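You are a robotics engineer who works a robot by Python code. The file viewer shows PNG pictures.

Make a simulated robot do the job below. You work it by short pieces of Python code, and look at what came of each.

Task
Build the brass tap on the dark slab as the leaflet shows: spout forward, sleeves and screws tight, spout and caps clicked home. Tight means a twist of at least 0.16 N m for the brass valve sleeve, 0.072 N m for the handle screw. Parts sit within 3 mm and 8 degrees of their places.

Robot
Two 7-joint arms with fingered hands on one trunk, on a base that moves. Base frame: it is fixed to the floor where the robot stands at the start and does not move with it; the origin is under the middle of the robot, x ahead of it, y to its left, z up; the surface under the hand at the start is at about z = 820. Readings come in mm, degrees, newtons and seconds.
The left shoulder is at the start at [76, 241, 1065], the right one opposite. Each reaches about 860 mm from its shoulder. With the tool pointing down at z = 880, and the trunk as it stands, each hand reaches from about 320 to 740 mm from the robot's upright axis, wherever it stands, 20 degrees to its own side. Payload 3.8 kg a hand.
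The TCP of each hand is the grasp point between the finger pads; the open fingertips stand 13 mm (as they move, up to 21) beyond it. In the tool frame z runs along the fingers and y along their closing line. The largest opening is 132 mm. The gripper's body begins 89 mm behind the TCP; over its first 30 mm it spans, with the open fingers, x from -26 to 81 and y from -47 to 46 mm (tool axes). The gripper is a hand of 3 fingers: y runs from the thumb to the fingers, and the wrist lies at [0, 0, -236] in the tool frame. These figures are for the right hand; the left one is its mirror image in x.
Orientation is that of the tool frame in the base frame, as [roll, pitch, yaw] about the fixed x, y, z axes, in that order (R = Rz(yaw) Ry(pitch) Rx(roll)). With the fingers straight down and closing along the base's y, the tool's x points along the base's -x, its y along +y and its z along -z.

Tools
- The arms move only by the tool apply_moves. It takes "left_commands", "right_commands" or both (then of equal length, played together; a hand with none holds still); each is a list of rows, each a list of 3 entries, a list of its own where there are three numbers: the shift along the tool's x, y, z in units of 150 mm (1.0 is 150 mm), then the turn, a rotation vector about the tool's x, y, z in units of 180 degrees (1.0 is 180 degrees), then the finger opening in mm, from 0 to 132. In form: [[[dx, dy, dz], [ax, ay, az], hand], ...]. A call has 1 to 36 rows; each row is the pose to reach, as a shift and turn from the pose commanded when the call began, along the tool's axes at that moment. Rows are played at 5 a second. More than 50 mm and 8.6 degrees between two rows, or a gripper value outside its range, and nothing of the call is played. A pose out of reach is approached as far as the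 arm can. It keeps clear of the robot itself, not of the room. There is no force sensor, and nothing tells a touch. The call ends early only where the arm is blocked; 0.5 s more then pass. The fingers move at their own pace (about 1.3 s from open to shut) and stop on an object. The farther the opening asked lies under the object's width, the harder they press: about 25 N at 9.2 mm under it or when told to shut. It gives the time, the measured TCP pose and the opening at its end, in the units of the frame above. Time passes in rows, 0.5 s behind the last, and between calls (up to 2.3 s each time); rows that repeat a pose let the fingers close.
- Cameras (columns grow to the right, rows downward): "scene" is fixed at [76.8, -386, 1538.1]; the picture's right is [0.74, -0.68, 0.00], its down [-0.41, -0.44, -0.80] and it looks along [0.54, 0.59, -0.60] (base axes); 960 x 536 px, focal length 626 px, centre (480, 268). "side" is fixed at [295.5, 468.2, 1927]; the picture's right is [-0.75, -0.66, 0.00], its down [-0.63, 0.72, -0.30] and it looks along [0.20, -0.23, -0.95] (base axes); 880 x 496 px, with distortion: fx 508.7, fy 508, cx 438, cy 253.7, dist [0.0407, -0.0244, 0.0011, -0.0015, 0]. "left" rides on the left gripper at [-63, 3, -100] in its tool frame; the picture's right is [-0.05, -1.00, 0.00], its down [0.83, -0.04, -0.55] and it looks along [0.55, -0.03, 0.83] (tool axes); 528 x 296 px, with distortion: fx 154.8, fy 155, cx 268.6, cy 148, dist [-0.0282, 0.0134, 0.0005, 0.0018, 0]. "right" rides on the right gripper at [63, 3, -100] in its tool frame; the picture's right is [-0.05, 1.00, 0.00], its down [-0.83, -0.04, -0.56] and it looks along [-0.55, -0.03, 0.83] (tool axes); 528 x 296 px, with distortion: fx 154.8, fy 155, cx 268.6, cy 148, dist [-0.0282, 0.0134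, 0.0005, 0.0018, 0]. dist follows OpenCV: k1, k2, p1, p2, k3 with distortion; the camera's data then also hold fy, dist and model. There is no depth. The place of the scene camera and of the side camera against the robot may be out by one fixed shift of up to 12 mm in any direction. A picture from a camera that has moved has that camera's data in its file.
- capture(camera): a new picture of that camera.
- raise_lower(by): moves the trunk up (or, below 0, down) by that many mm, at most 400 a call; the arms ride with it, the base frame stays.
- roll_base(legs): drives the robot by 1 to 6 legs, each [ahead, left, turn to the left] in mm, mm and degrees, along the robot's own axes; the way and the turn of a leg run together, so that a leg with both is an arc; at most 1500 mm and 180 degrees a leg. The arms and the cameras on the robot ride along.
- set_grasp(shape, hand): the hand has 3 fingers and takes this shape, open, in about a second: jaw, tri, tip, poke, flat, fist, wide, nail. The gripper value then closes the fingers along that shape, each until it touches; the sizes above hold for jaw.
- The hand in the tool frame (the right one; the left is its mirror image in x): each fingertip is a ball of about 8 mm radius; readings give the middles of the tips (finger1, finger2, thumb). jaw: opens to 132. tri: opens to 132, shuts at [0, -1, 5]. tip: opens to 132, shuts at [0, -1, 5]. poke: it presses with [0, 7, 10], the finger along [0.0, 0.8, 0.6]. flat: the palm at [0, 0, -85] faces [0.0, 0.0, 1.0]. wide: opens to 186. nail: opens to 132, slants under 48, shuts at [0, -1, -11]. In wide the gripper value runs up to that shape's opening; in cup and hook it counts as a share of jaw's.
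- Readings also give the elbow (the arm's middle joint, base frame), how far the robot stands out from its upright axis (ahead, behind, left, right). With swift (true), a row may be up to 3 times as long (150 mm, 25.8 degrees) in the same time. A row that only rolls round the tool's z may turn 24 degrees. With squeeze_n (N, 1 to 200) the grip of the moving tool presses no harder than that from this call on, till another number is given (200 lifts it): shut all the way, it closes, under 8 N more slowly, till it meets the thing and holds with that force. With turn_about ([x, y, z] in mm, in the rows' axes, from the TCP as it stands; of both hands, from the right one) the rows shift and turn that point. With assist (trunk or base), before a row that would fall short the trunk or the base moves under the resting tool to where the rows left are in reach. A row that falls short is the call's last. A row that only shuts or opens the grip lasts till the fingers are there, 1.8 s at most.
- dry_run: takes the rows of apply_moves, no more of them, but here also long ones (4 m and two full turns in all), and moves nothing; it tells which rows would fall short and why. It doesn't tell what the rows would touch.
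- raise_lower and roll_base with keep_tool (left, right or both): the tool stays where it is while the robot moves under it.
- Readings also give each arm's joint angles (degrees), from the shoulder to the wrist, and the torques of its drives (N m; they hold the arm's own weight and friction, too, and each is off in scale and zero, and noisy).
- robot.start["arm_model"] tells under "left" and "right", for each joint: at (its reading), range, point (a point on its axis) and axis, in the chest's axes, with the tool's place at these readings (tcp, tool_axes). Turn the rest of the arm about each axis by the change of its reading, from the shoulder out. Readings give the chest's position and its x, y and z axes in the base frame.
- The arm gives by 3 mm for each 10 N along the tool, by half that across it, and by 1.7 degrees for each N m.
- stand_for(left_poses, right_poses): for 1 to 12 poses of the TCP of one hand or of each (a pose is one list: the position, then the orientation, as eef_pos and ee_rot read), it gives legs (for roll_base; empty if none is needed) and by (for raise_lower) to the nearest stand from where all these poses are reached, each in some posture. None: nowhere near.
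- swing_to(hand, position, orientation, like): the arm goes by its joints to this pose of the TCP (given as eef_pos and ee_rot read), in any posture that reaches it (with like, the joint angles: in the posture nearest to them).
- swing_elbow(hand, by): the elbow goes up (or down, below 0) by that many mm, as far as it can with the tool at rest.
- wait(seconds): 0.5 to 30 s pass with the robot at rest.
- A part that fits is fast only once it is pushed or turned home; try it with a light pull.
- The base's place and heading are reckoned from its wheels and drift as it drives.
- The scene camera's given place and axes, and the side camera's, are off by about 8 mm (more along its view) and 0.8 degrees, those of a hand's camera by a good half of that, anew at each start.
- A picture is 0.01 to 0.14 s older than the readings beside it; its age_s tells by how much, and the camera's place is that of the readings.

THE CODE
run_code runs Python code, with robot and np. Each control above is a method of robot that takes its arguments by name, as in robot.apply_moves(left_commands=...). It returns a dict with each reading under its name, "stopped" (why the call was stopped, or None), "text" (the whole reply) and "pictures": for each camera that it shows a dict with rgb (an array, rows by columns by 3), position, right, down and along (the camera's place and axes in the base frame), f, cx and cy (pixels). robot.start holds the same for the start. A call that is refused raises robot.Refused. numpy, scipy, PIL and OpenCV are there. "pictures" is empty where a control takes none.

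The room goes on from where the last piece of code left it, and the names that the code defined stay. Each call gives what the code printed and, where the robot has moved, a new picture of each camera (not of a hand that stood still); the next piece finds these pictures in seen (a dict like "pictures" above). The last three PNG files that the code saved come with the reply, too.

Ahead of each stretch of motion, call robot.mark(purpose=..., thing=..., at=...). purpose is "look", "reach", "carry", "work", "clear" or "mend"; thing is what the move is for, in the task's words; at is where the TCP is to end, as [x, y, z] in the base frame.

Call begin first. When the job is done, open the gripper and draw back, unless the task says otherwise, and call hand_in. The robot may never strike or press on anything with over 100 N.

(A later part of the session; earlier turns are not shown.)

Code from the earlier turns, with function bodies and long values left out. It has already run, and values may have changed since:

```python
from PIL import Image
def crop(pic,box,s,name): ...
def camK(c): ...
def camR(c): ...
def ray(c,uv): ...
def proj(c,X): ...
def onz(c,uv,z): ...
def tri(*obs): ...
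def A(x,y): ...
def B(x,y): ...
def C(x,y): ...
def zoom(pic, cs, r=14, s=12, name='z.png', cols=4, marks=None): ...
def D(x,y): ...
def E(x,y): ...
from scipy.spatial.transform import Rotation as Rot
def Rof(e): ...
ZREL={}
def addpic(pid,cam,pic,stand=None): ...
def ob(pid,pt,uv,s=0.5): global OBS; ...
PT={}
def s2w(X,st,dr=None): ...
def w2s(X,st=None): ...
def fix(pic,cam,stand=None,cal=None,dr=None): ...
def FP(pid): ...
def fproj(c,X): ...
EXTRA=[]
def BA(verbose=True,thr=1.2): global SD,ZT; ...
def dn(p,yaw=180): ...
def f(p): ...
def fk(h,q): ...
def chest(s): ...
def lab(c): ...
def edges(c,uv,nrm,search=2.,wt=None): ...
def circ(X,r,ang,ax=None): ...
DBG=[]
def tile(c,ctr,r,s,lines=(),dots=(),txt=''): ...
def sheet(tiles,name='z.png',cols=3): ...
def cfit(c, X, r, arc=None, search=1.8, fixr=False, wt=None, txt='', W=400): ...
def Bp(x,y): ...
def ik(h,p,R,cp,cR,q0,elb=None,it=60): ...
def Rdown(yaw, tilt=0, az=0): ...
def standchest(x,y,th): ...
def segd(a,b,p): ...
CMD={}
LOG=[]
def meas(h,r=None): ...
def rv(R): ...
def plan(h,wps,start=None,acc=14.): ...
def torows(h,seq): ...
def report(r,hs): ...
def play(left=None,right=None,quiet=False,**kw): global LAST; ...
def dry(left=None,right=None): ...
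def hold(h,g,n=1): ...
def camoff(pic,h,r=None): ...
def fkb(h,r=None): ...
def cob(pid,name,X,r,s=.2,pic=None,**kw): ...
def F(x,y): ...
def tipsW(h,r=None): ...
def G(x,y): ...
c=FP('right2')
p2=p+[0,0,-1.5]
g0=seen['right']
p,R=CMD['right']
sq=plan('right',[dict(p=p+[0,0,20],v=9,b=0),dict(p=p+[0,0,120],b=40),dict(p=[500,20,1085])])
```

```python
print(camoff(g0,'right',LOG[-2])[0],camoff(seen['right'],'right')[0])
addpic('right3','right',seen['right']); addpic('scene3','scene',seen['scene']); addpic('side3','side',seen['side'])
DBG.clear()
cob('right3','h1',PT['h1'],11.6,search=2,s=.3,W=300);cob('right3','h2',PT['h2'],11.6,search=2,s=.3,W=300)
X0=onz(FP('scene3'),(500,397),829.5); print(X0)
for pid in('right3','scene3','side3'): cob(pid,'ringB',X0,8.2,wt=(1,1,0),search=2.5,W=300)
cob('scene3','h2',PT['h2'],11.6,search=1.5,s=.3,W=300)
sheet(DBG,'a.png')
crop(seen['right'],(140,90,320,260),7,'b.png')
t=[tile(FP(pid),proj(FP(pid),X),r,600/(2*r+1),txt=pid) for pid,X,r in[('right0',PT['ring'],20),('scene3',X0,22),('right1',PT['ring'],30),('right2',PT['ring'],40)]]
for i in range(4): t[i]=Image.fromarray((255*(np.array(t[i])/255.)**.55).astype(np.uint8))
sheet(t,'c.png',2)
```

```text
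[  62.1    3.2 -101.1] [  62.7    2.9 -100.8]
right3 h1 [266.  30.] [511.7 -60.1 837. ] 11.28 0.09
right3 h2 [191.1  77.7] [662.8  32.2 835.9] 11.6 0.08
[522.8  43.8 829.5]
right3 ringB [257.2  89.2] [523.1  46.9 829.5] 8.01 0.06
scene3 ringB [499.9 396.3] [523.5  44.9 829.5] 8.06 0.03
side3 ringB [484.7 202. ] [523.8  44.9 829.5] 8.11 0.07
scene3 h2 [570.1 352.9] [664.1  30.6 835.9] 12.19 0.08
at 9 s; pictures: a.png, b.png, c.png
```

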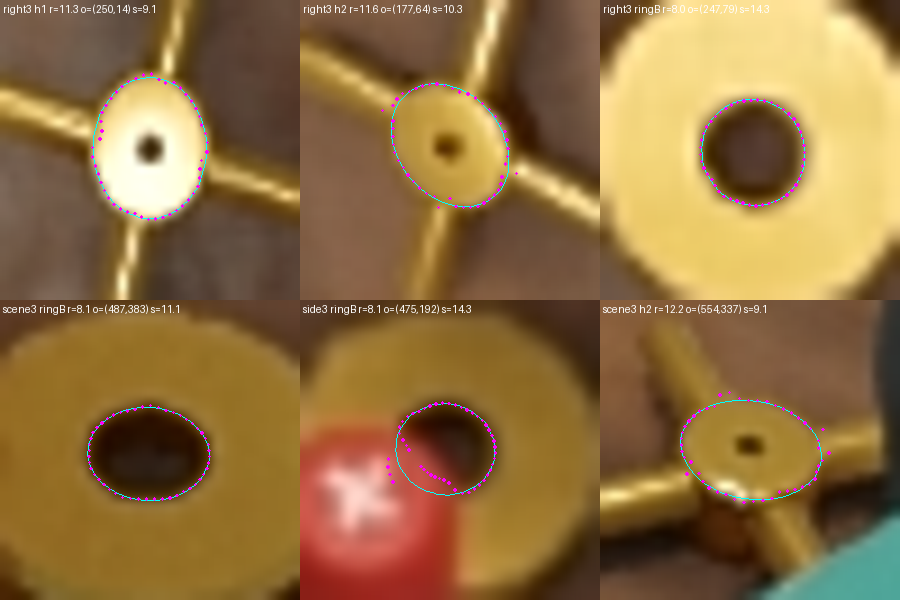

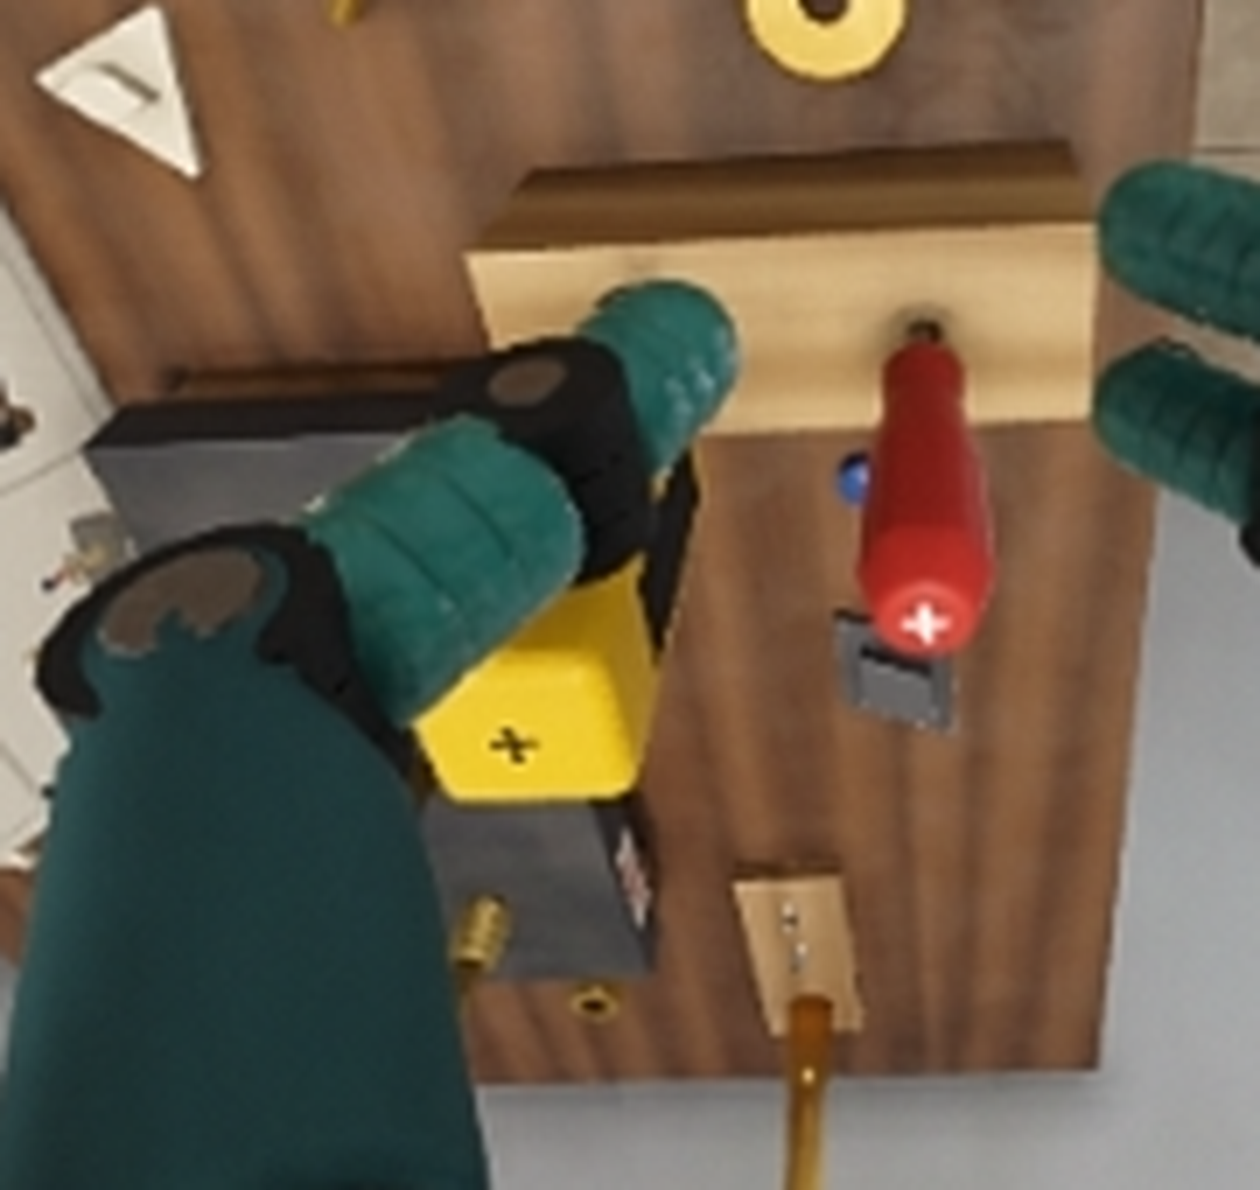

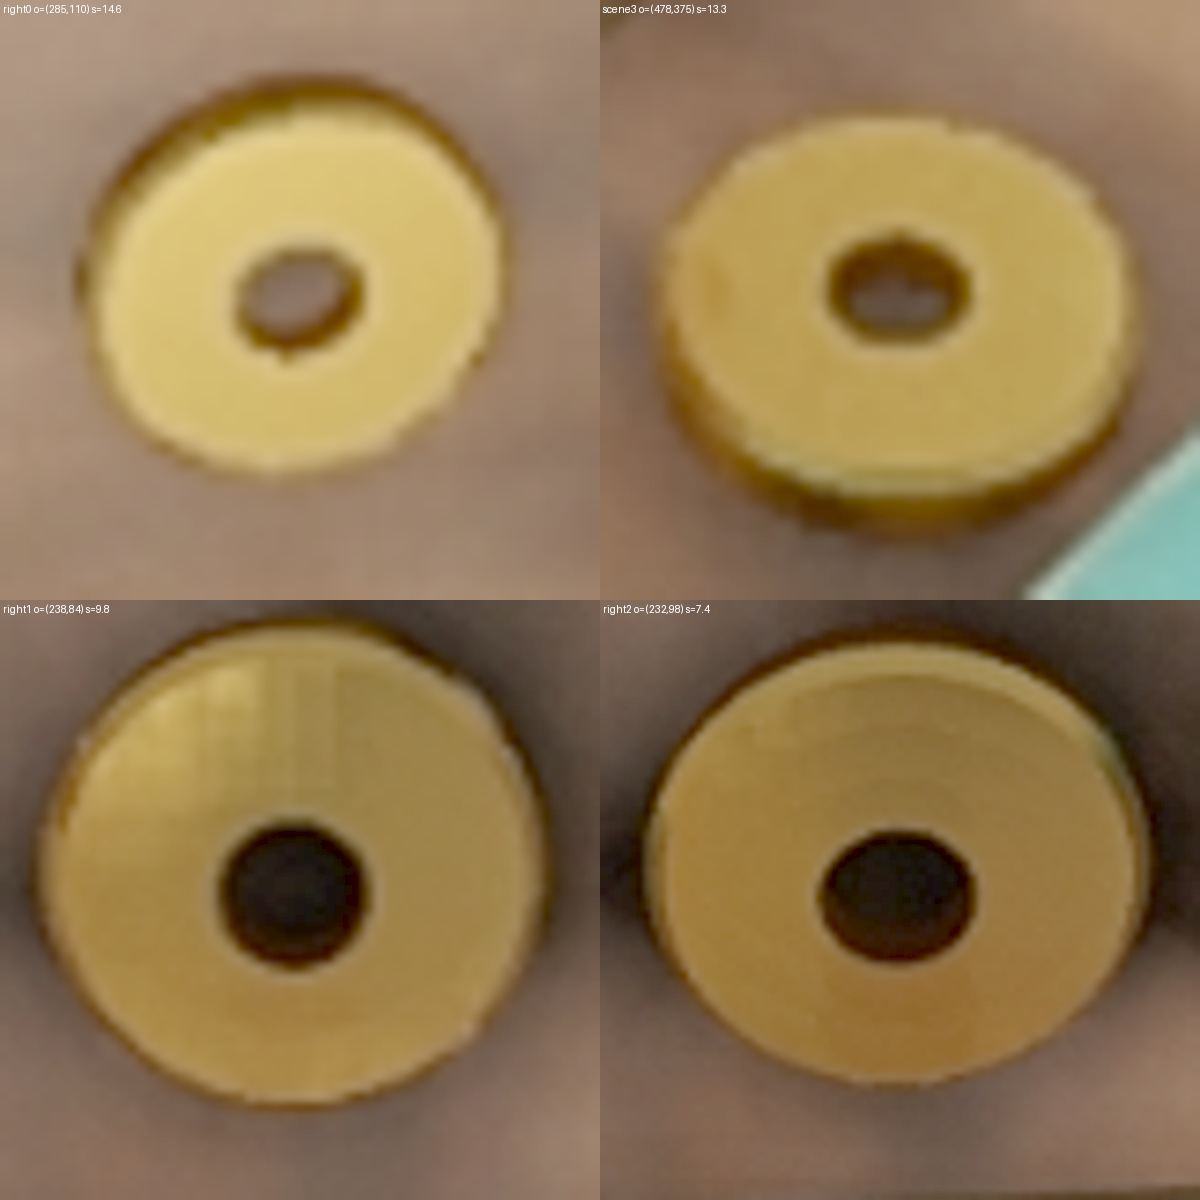

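```python
def H(x,y): return (140+x/7-.5,90+y/7-.5)
for n,uv in{'blk2b':(1068,141),'blk2':(1097,221),'blk':(1090,420),'red_drv':(925,622),'boardc':(733,881),'boardd':(838,877),'sleeveL_top':(594,1002),'slabFL':(640,965),'screw2':(789,910),'screw1':(797,950),'blk3':(466,255),'blk3b':(529,171),'slabBR':(84,447),'yel':(513,745),'triA':(160,4),'triB':(200,181),'triC':(35,76)}.items():
    ob('right3',n,H(*uv),.5 if n not in('slabFL','screw1','screw2') else 1)
ob('side0','slabBR',B(484,43)); ob('side0','yel',C(352,371)); ob('right0','blk3',E(575,535)); ob('right0','blk3b',E(528,440))
def I(x,y): return (380+x/20-.5,140+y/20-.5)
def J(x,y): return (295+x/20-.5,190+y/20-.5)
for n,a,b,c_ in[('triA',I(632,285),J(212,255),G(283,513)),('triB',I(275,618),J(680,262),G(408,715)),('triC',I(170,200),J(428,500),G(132,603))]:
    ob('side0',n,a);ob('right0',n,b);ob('right1',n,c_,.8)
ZREL['blk3b']=(0,1.5); ZREL['ringB']=(9,.7)
EXTRA[:]=[lambda X:(X('h1')[2]-X('h2')[2])/.2,lambda X:(X('ring')[2]-X('ringB')[2])/.1,lambda X:[(X('blk')[2]-X('blk2')[2])/.2,(X('blk3')[2]-X('blk2')[2])/.2,(X('drvhole')[2]-X('blk2')[2])/.2],
 lambda X:[(X('slabFL')[2]-X('slabBR')[2])/.3,(X('boardc')[2]-X('boardd')[2])/.3,(X('screw1')[2]-X('screw2')[2])/.3,(X('sleeveR')[2]-X('sleeveL_top')[2])/.3]]
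BA()
for n in PT:
    if not n.startswith('tip'): print(n,PT[n],SD[n])
```

```text
scene [-3.61, -2.19, -0.35, -0.53, 0.68, -0.36] sd [2.47, 2.01, 1.46, 0.13, 0.17, 0.1]
side [2.07, 5.67, -2.25, -0.15, -0.16, 0.19] sd [2.79, 2.79, 2.73, 0.14, 0.14, 0.16]
left [-0.45, -1.52, 5.28, 0.05, -0.04, 0.08] sd [1.3, 1.05, 1.31, 0.39, 0.38, 0.33]
right [-1.75, 1.27, 0.23, -0.27, -0.04, 0.33] sd [0.4, 0.42, 0.58, 0.06, 0.1, 0.13]
ZT 820.5 0.9 {} cost 75.9 n 118
  res scene0 slabFL [-0.4  1.2]
  res right0 blkb [-1.5 -0.2]
  res right1 h2 [1.  0.7]
  res right0 triC [-1.5 -1.2]
blk [427.9 157.6 889.1] [0.5 0.5 0.7]
blk2 [437.7  88.4 889. ] [0.4 0.4 0.7]
blk2b [437.5  88.5 821.3] [0.7 1.  1.6]
blkb [427.2 157.2 823.4] [0.7 0.9 1.5]
blue [497.4 240.3 827.6] [1.  1.  1.5]
boardc [554.3 523.3 832.8] [1.6 1.5 1.5]
boardd [496.3 515.4 832.8] [1.5 1.5 1.5]
h1 [511.9 -61.8 836.7] [0.4 0.4 0.8]
h2 [662.9  30.5 836.7] [0.6 0.6 0.7]
hot_top [671.5 483.8 940.1] [1.6 1.5 1.7]
leafBR [843.3 -38.4 823.4] [1.7 1.3 1.7]
leafTL [ 934.7  398.4 1083.4] [2.  1.8 1.8]
mid_top [686.  374.6 913.7] [1.4 1.3 1.1]
red [608.8 -78.7 827.9] [1.7 1.1 2.3]
red_drv [ 487.7  130.7 1015.9] [0.5 0.7 0.7]
ring [515.6  43.9 829.3] [0.3 0.3 0.7]
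screw1 [516.2 589.  842.5] [1.7 1.6 1.6]
screw2 [522.  546.5 842.5] [1.6 1.5 1.6]
slabFL [593.  540.1 879.8] [1.8 1.8 1.8]
sleeveL_top [633.3 610.8 860.6] [1.9 1.7 1.7]
sleeveR [966.2 -72.8 860.6] [2.7 1.7 1.7]
drvhole [484.8 129.9 889. ] [0.5 0.8 0.7]
blk3 [626.3 114.6 889. ] [1.  0.9 0.7]
blk3b [626.2 114.9 820.6] [1.3 1.2 1.6]
ringB [523.1  45.3 829.3] [0.4 0.4 0.7]
slabBR [776.9 206.5 879.7] [1.5 1.4 1.8]
triA [739.   62.9 824.1] [1.3 1.  1.4]
triB [741.7 124.1 826.4] [1.3 1.1 1.5]
triC [788.1  91.7 826.1] [1.5 1.1 1.4]
yel [ 569.5  140.4 1046.3] [0.7 1.  1.1]
at 9 s; pictures: none, as the robot has not moved
```

```python
robot.mark(purpose='mend',thing='brass ring for the spout',at=[523,45,831])
Rr=Rdown(188)@Rot.from_euler('x',-1.2,degrees=True).as_matrix()
sq=plan('right',[dict(p=[523.3,45.0,900],R=Rr,g=66,b=40),dict(p=[523.3,45.0,842],v=30,b=0),dict(p=[523.3,45.0,831],v=6)])
print(len(sq)); r=play(right=sq); print(fkb('right')[0])
```

```text
11
right t=12.0 p=[525.2  43.9 833.8] err=[ 1.9 -1.1  2.8] rerr=[0.17, -0.48, -0.1] w=65.5 elb=[412.8, -230.4, 1107.2]
   q=[120.3, 30.3, -84.8, 77.7, 98.1, -82.4, -115.4] tips=[[11.6, 41.8, 5.3], [-11.3, 40.7, 4.9], [0.1, -41.8, 4.8]]
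   tq=[14.25, 4.5, 4.59, -1.67, -0.06, 0.05, 0.16]
[524.3  45.6 835.2]
at 12 s; pictures: scene, right, side
```

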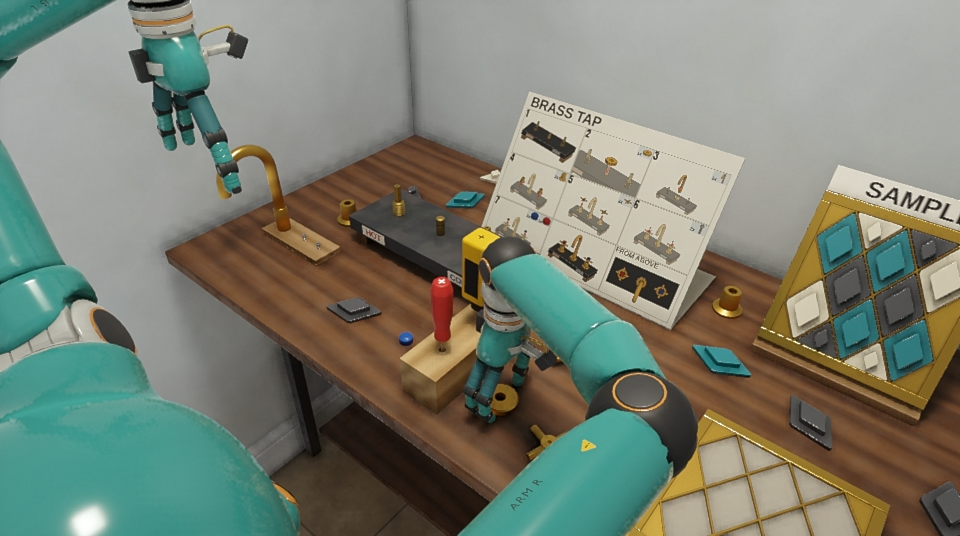

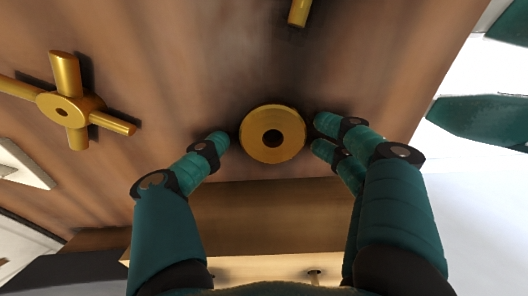

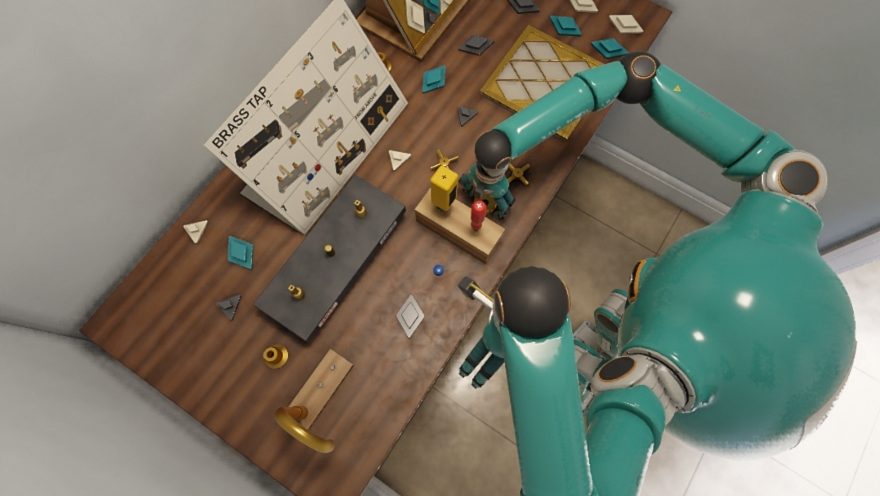

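```python
print(seen['right']['position'],camoff(seen['right'],'right')[0])
def bright(rgb,g=.55): return (255*(rgb/255.)**g).astype(np.uint8)
crop(bright(seen['right']['rgb']),(180,90,380,190),6,'a.png')
crop(bright(seen['scene']['rgb'],.7),(450,350,550,440),11,'b.png')
crop(bright(seen['scene']['rgb'],.7),(140,70,260,200),8,'c.png')
```

```text
[530.5 -17.5 934.1] [  61.4    4.4 -100.4]
at 12 s; pictures: a.png, b.png, c.png
```

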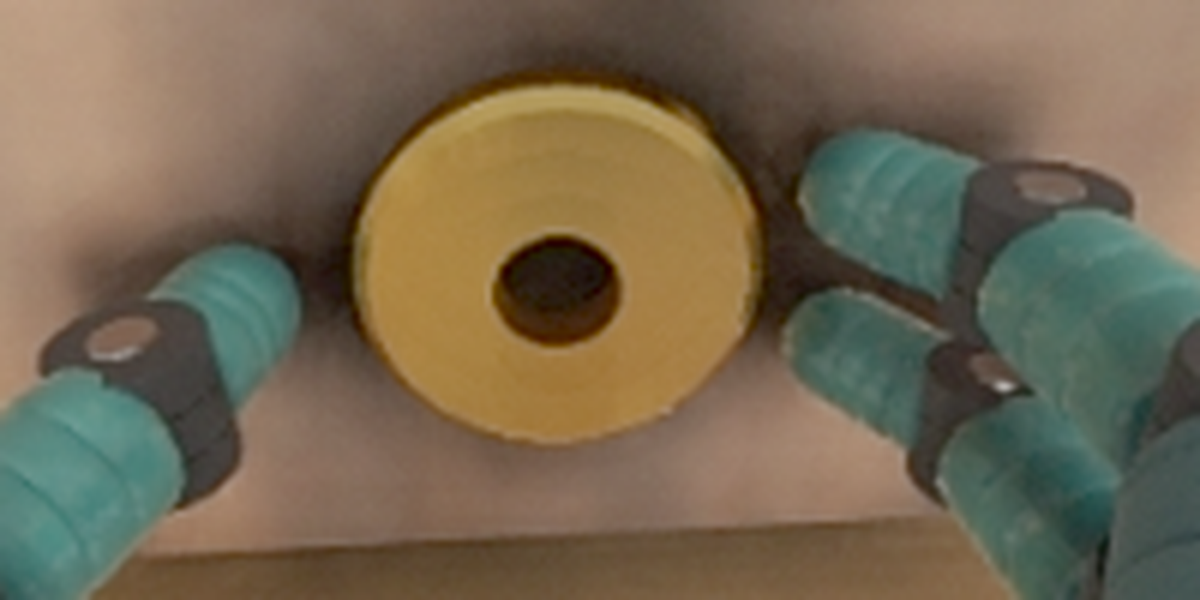

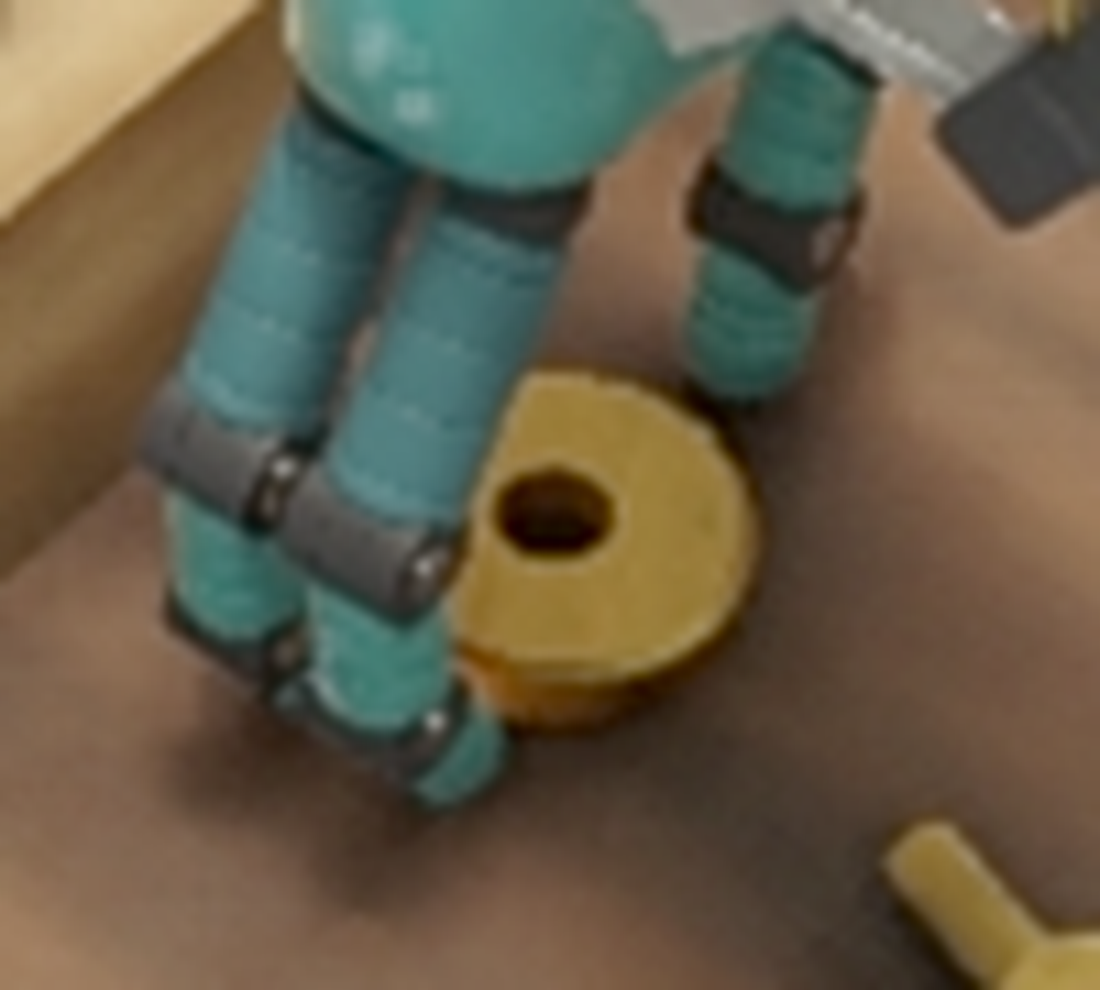

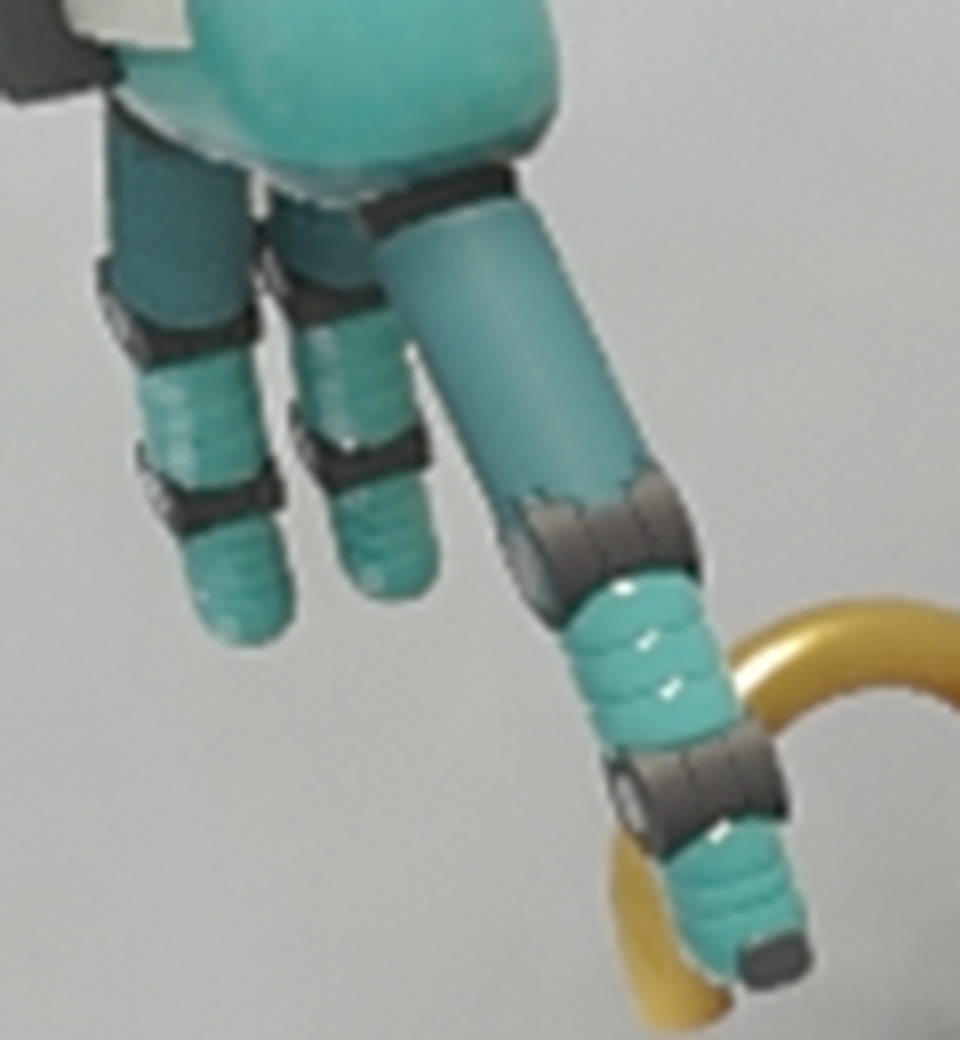

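```python
r=play(right=plan('right',[dict(p=[523.0,45.3,846],R=Rdown(188),v=15)]),quiet=True)
r=robot.set_grasp(shape='nail',hand='right'); print(r['right_fingertips'],r['right_width'],r['right_eef_pos']); LAST=r
r=play(right=hold('right',62,1),squeeze_n=12)
```

```text
[[11.9, 72.8, 6.8], [-11.4, 73.2, 6.6], [0.4, -73.6, 5.0]] 131.4 [524.5, 45.4, 845.8]
right t=15.9 p=[524.4  45.4 845.8] err=[ 1.4  0.1 -0.2] rerr=[-0.23, 0.17, -0.1] w=62.7 elb=[412.2, -228.3, 1117.5]
   q=[121.2, 30.7, -84.1, 78.4, 98.2, -83.4, -114.8] tips=[[12.0, 36.6, -1.5], [-12.4, 35.3, -1.2], [-1.1, -38.1, -1.5]]
   tq=[16.16, 5.15, 6.2, -1.55, -0.02, 0.02, 0.08]
at 16 s; pictures: scene, right, side
```

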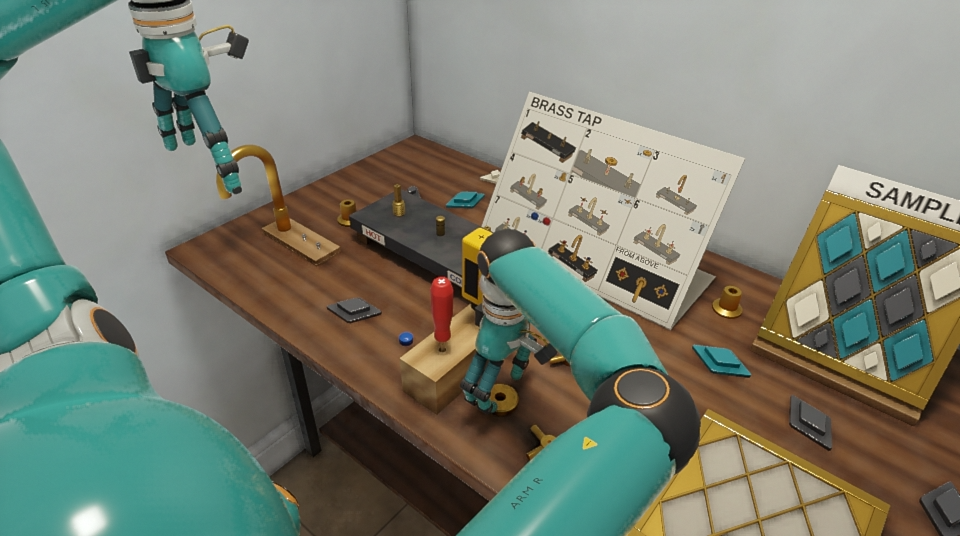

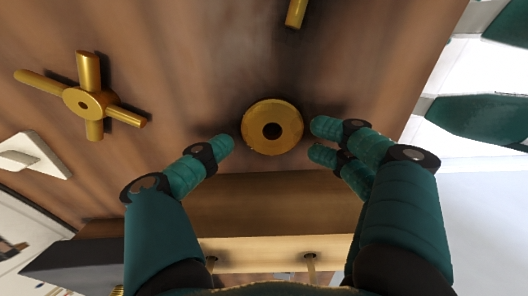

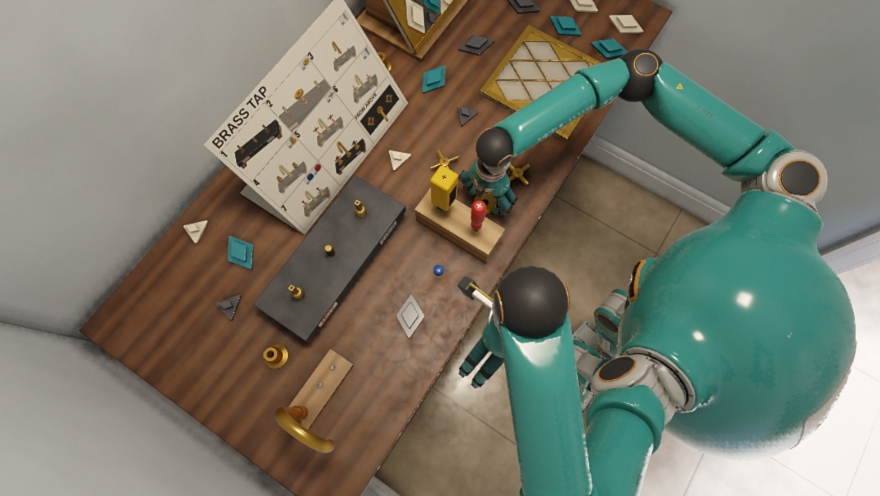

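```python
R=Rdown(188); p=np.array([522.2,45.2,827.0])
sq=plan('right',[dict(p=p,v=8)],acc=8)
sq+=[(p-[0,0,1.5],R,62),(p-[0,0,3],R,35),(p-[0,0,3.5],R,35),(p-[0,0,3.5],R,35),(p-[0,0,3.5],R,35)]
r=play(right=sq,squeeze_n=10); print(seen['right']['position'])
```

```text
right t=18.2 p=[521.6  43.9 823.4] err=[-0.6 -1.3 -0.1] rerr=[-0.11, 0.09, -0.0] w=45.8 elb=[410.9, -227.9, 1102.8]
   q=[119.1, 30.4, -84.8, 79.2, 96.2, -81.6, -114.1] tips=[[11.6, 28.7, -10.0], [-12.1, 29.2, -10.6], [0.1, -33.1, -7.5]]
   tq=[16.02, 4.88, 6.03, -1.21, 0.05, 0.06, 0.04]
[529.5 -17.7 947.3]
at 18 s; pictures: scene, right, side
```

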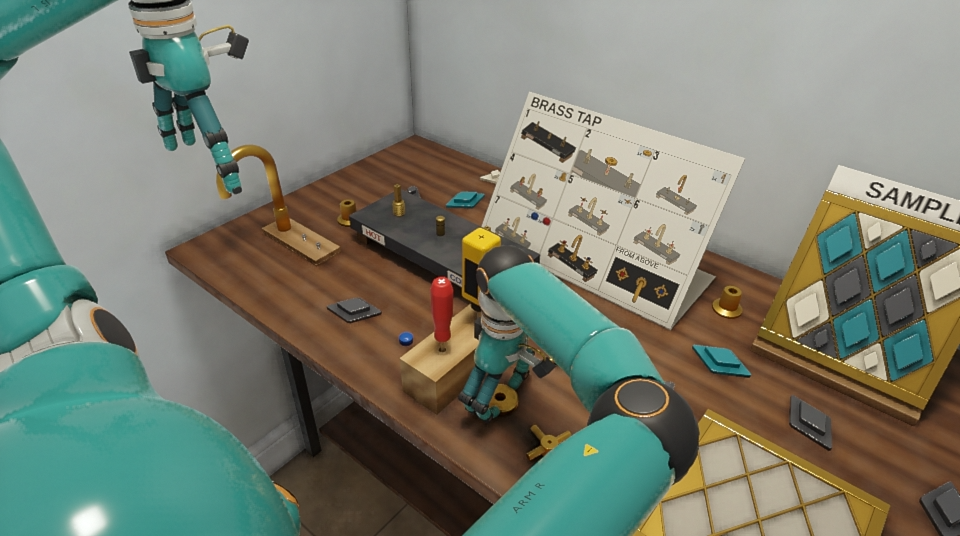

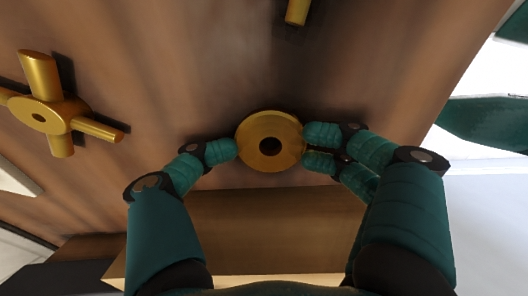

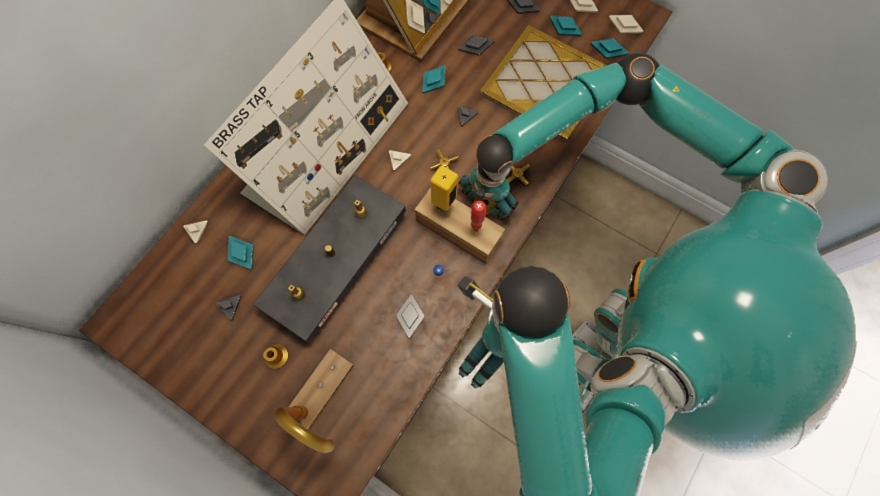

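```python
crop(bright(seen['right']['rgb']),(180,90,380,190),6,'a.png')
crop(bright(seen['scene']['rgb'],.7),(450,350,550,440),11,'b.png')
c=fix(seen['right'],'right'); DBG.clear()
print(c['position'],cfit(c,PT['ringB'],8.3,wt=(1,1,0),search=3), cfit(fix(seen['scene'],'scene'),PT['ringB'],8.1,wt=(1,1,0)))
```

```text
[528.4 -16.2 925.3] (array([270. , 146.5]), array([521.8,  46.5, 829.3]), np.float64(8.541718957275954), 0.043755333765937085) (array([499.7, 396.3]), array([522.8,  45.2, 829.3]), np.float64(7.890150035239666), 0.048635208758681756)
at 18 s; pictures: a.png, b.png
```

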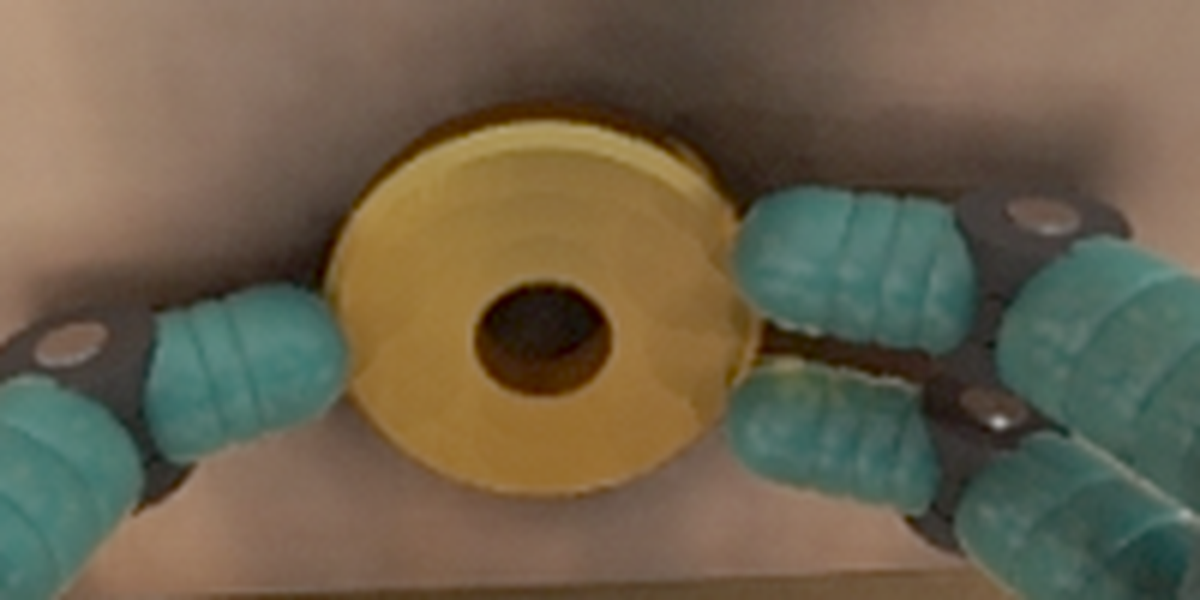

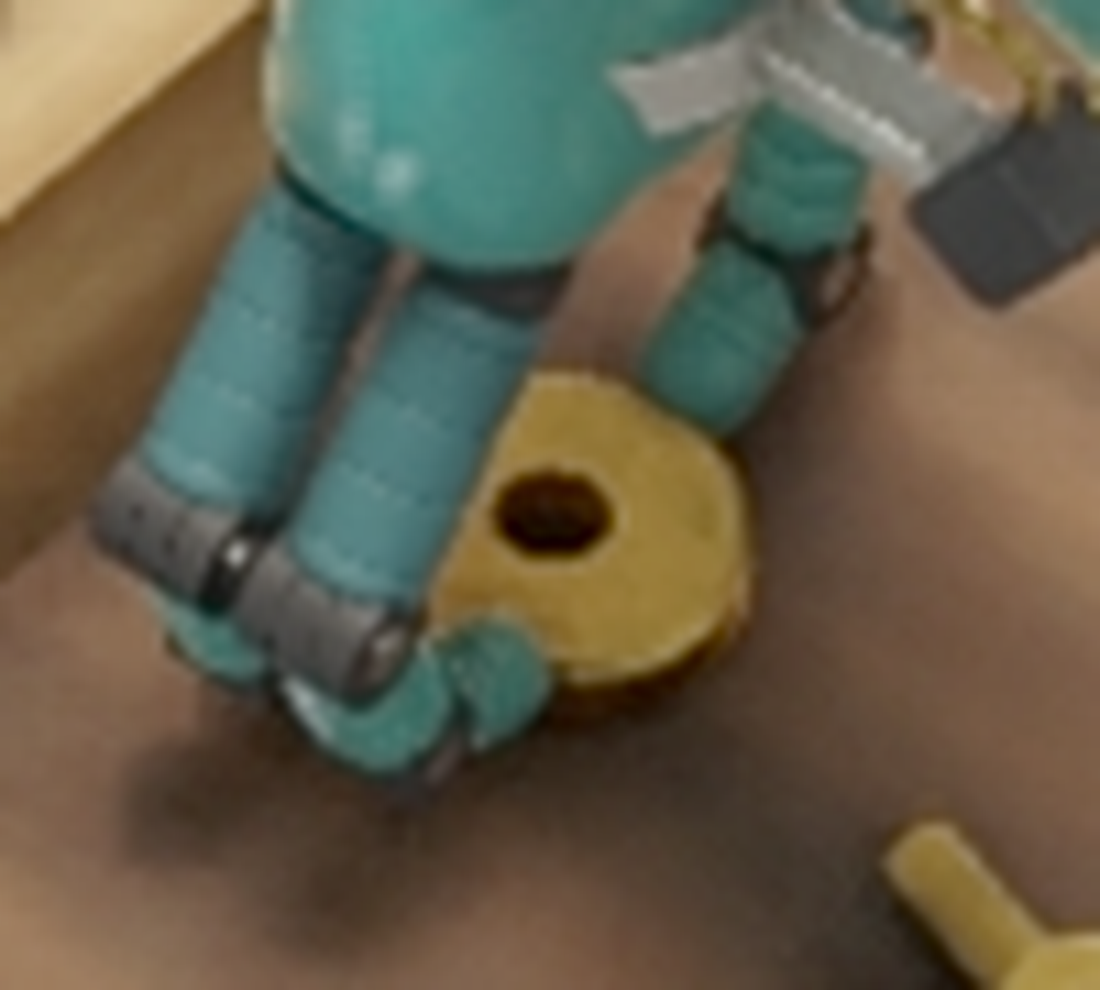

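```python
R=Rdown(188); p=np.array([522.8,45.4,823.5])
sq=[(p,R,58),(p,R,58),(p-[0,0,1.5],R,58),(p-[0,0,4],R,58),(p-[0,0,6],R,30),(p-[0,0,7],R,30),(p-[0,0,7],R,30),(p-[0,0,7],R,30)]
r=play(right=sq,squeeze_n=10); cc=robot.capture(camera='right')['pictures']['right']; print(cc['position'])
crop(bright(cc['rgb']),(180,90,380,190),6,'a.png')
```

```text
right t=21.3 p=[524.4  46.5 818.6] err=[1.6 1.1 2.1] rerr=[0.06, -0.4, -0.1] w=46.6 elb=[410.6, -229.7, 1095.2]
   q=[118.7, 30.0, -84.9, 78.7, 95.5, -81.2, -114.2] tips=[[12.1, 29.2, -11.8], [-12.1, 29.2, -10.6], [0.4, -33.9, -10.4]]
   tq=[13.88, 3.6, 4.5, -0.93, 0.35, 0.08, 0.02]
[528.5 -17.3 920.1]
at 21 s; pictures: scene, right, side, a.png
```

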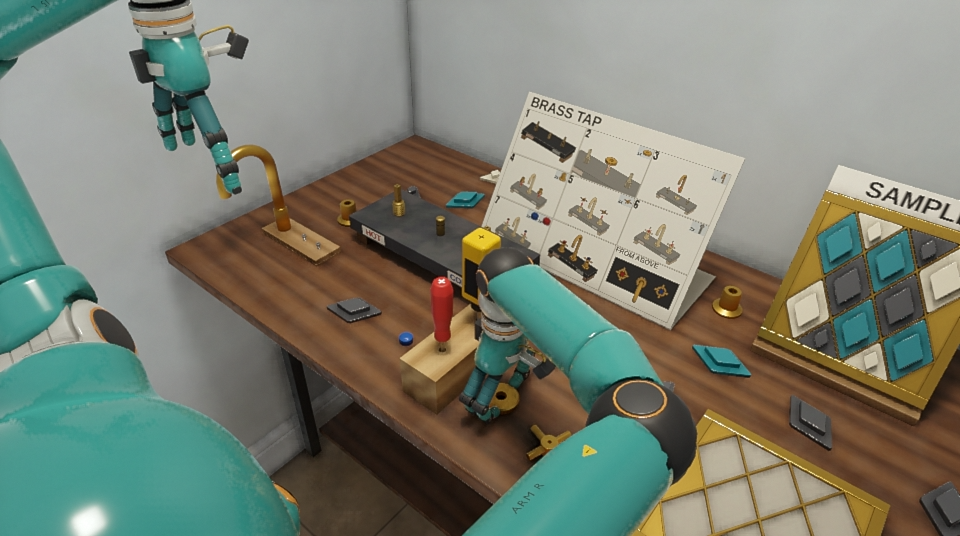

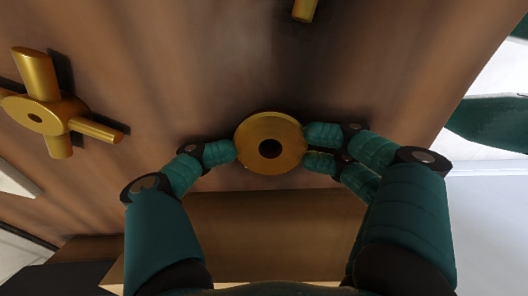

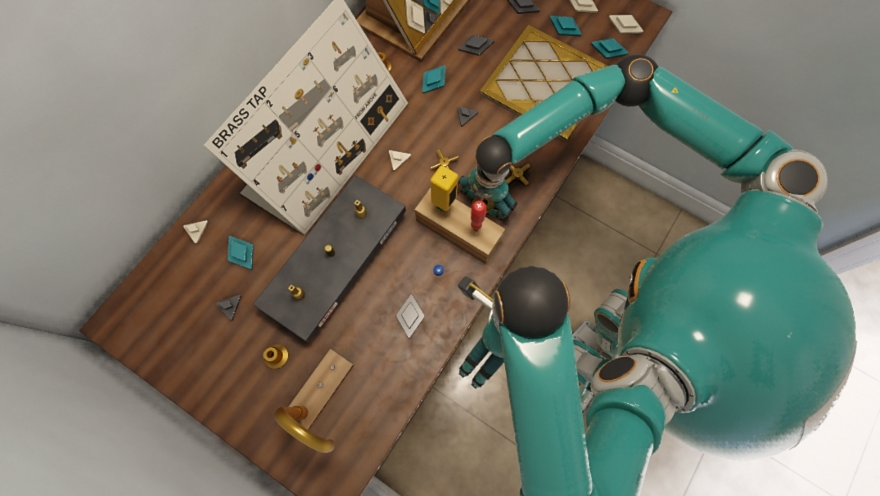

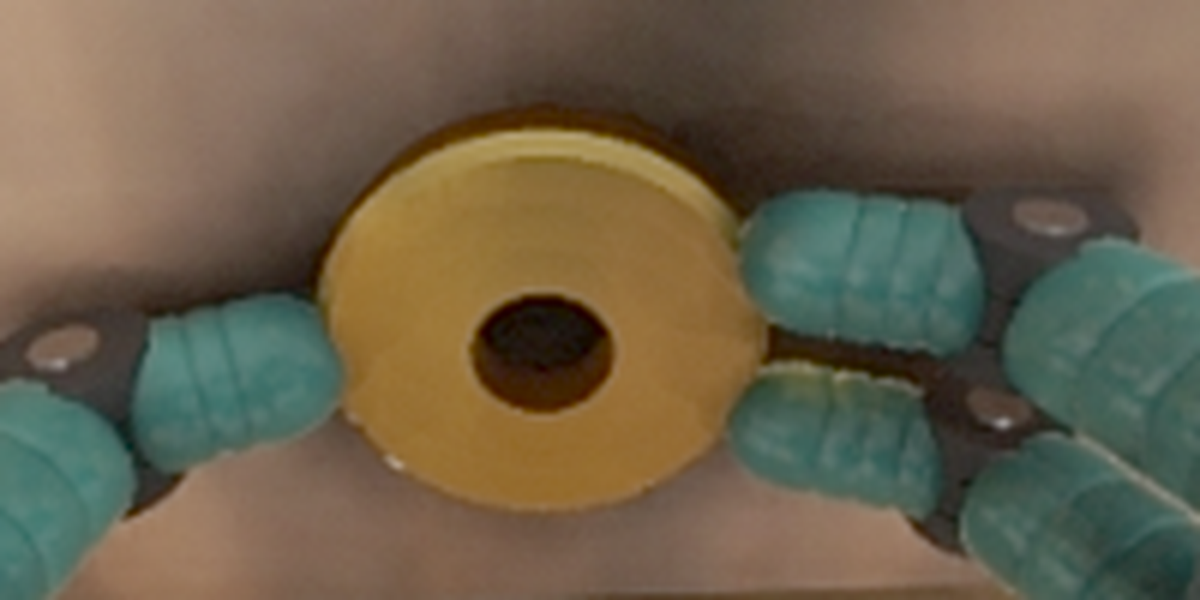

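```python
robot.mark(purpose='carry',thing='brass ring for the spout',at=[686,374,905])
p,R=CMD['right']
r=play(right=plan('right',[dict(p=p+[0,0,20],v=6)],acc=4)); cc=robot.capture(camera='right')['pictures']['right']; print(cc['position'])
crop(bright(cc['rgb']),(180,90,380,190),6,'a.png')
```

```text
right t=22.6 p=[522.3  45.3 836.3] err=[-0.5 -0.1 -0.2] rerr=[0.11, -0.09, 0.1] w=45.5 elb=[410.6, -229.6, 1108.9]
   q=[120.4, 30.6, -84.7, 78.8, 97.5, -82.3, -114.5] tips=[[11.8, 30.9, -10.1], [-12.4, 28.8, -9.7], [-1.0, -32.1, -11.2]]
   tq=[16.5, 5.72, 6.38, -0.71, 0.0, 0.1, 0.15]
[528.2 -17.5 938.3]
at 23 s; pictures: scene, right, side, a.png
```

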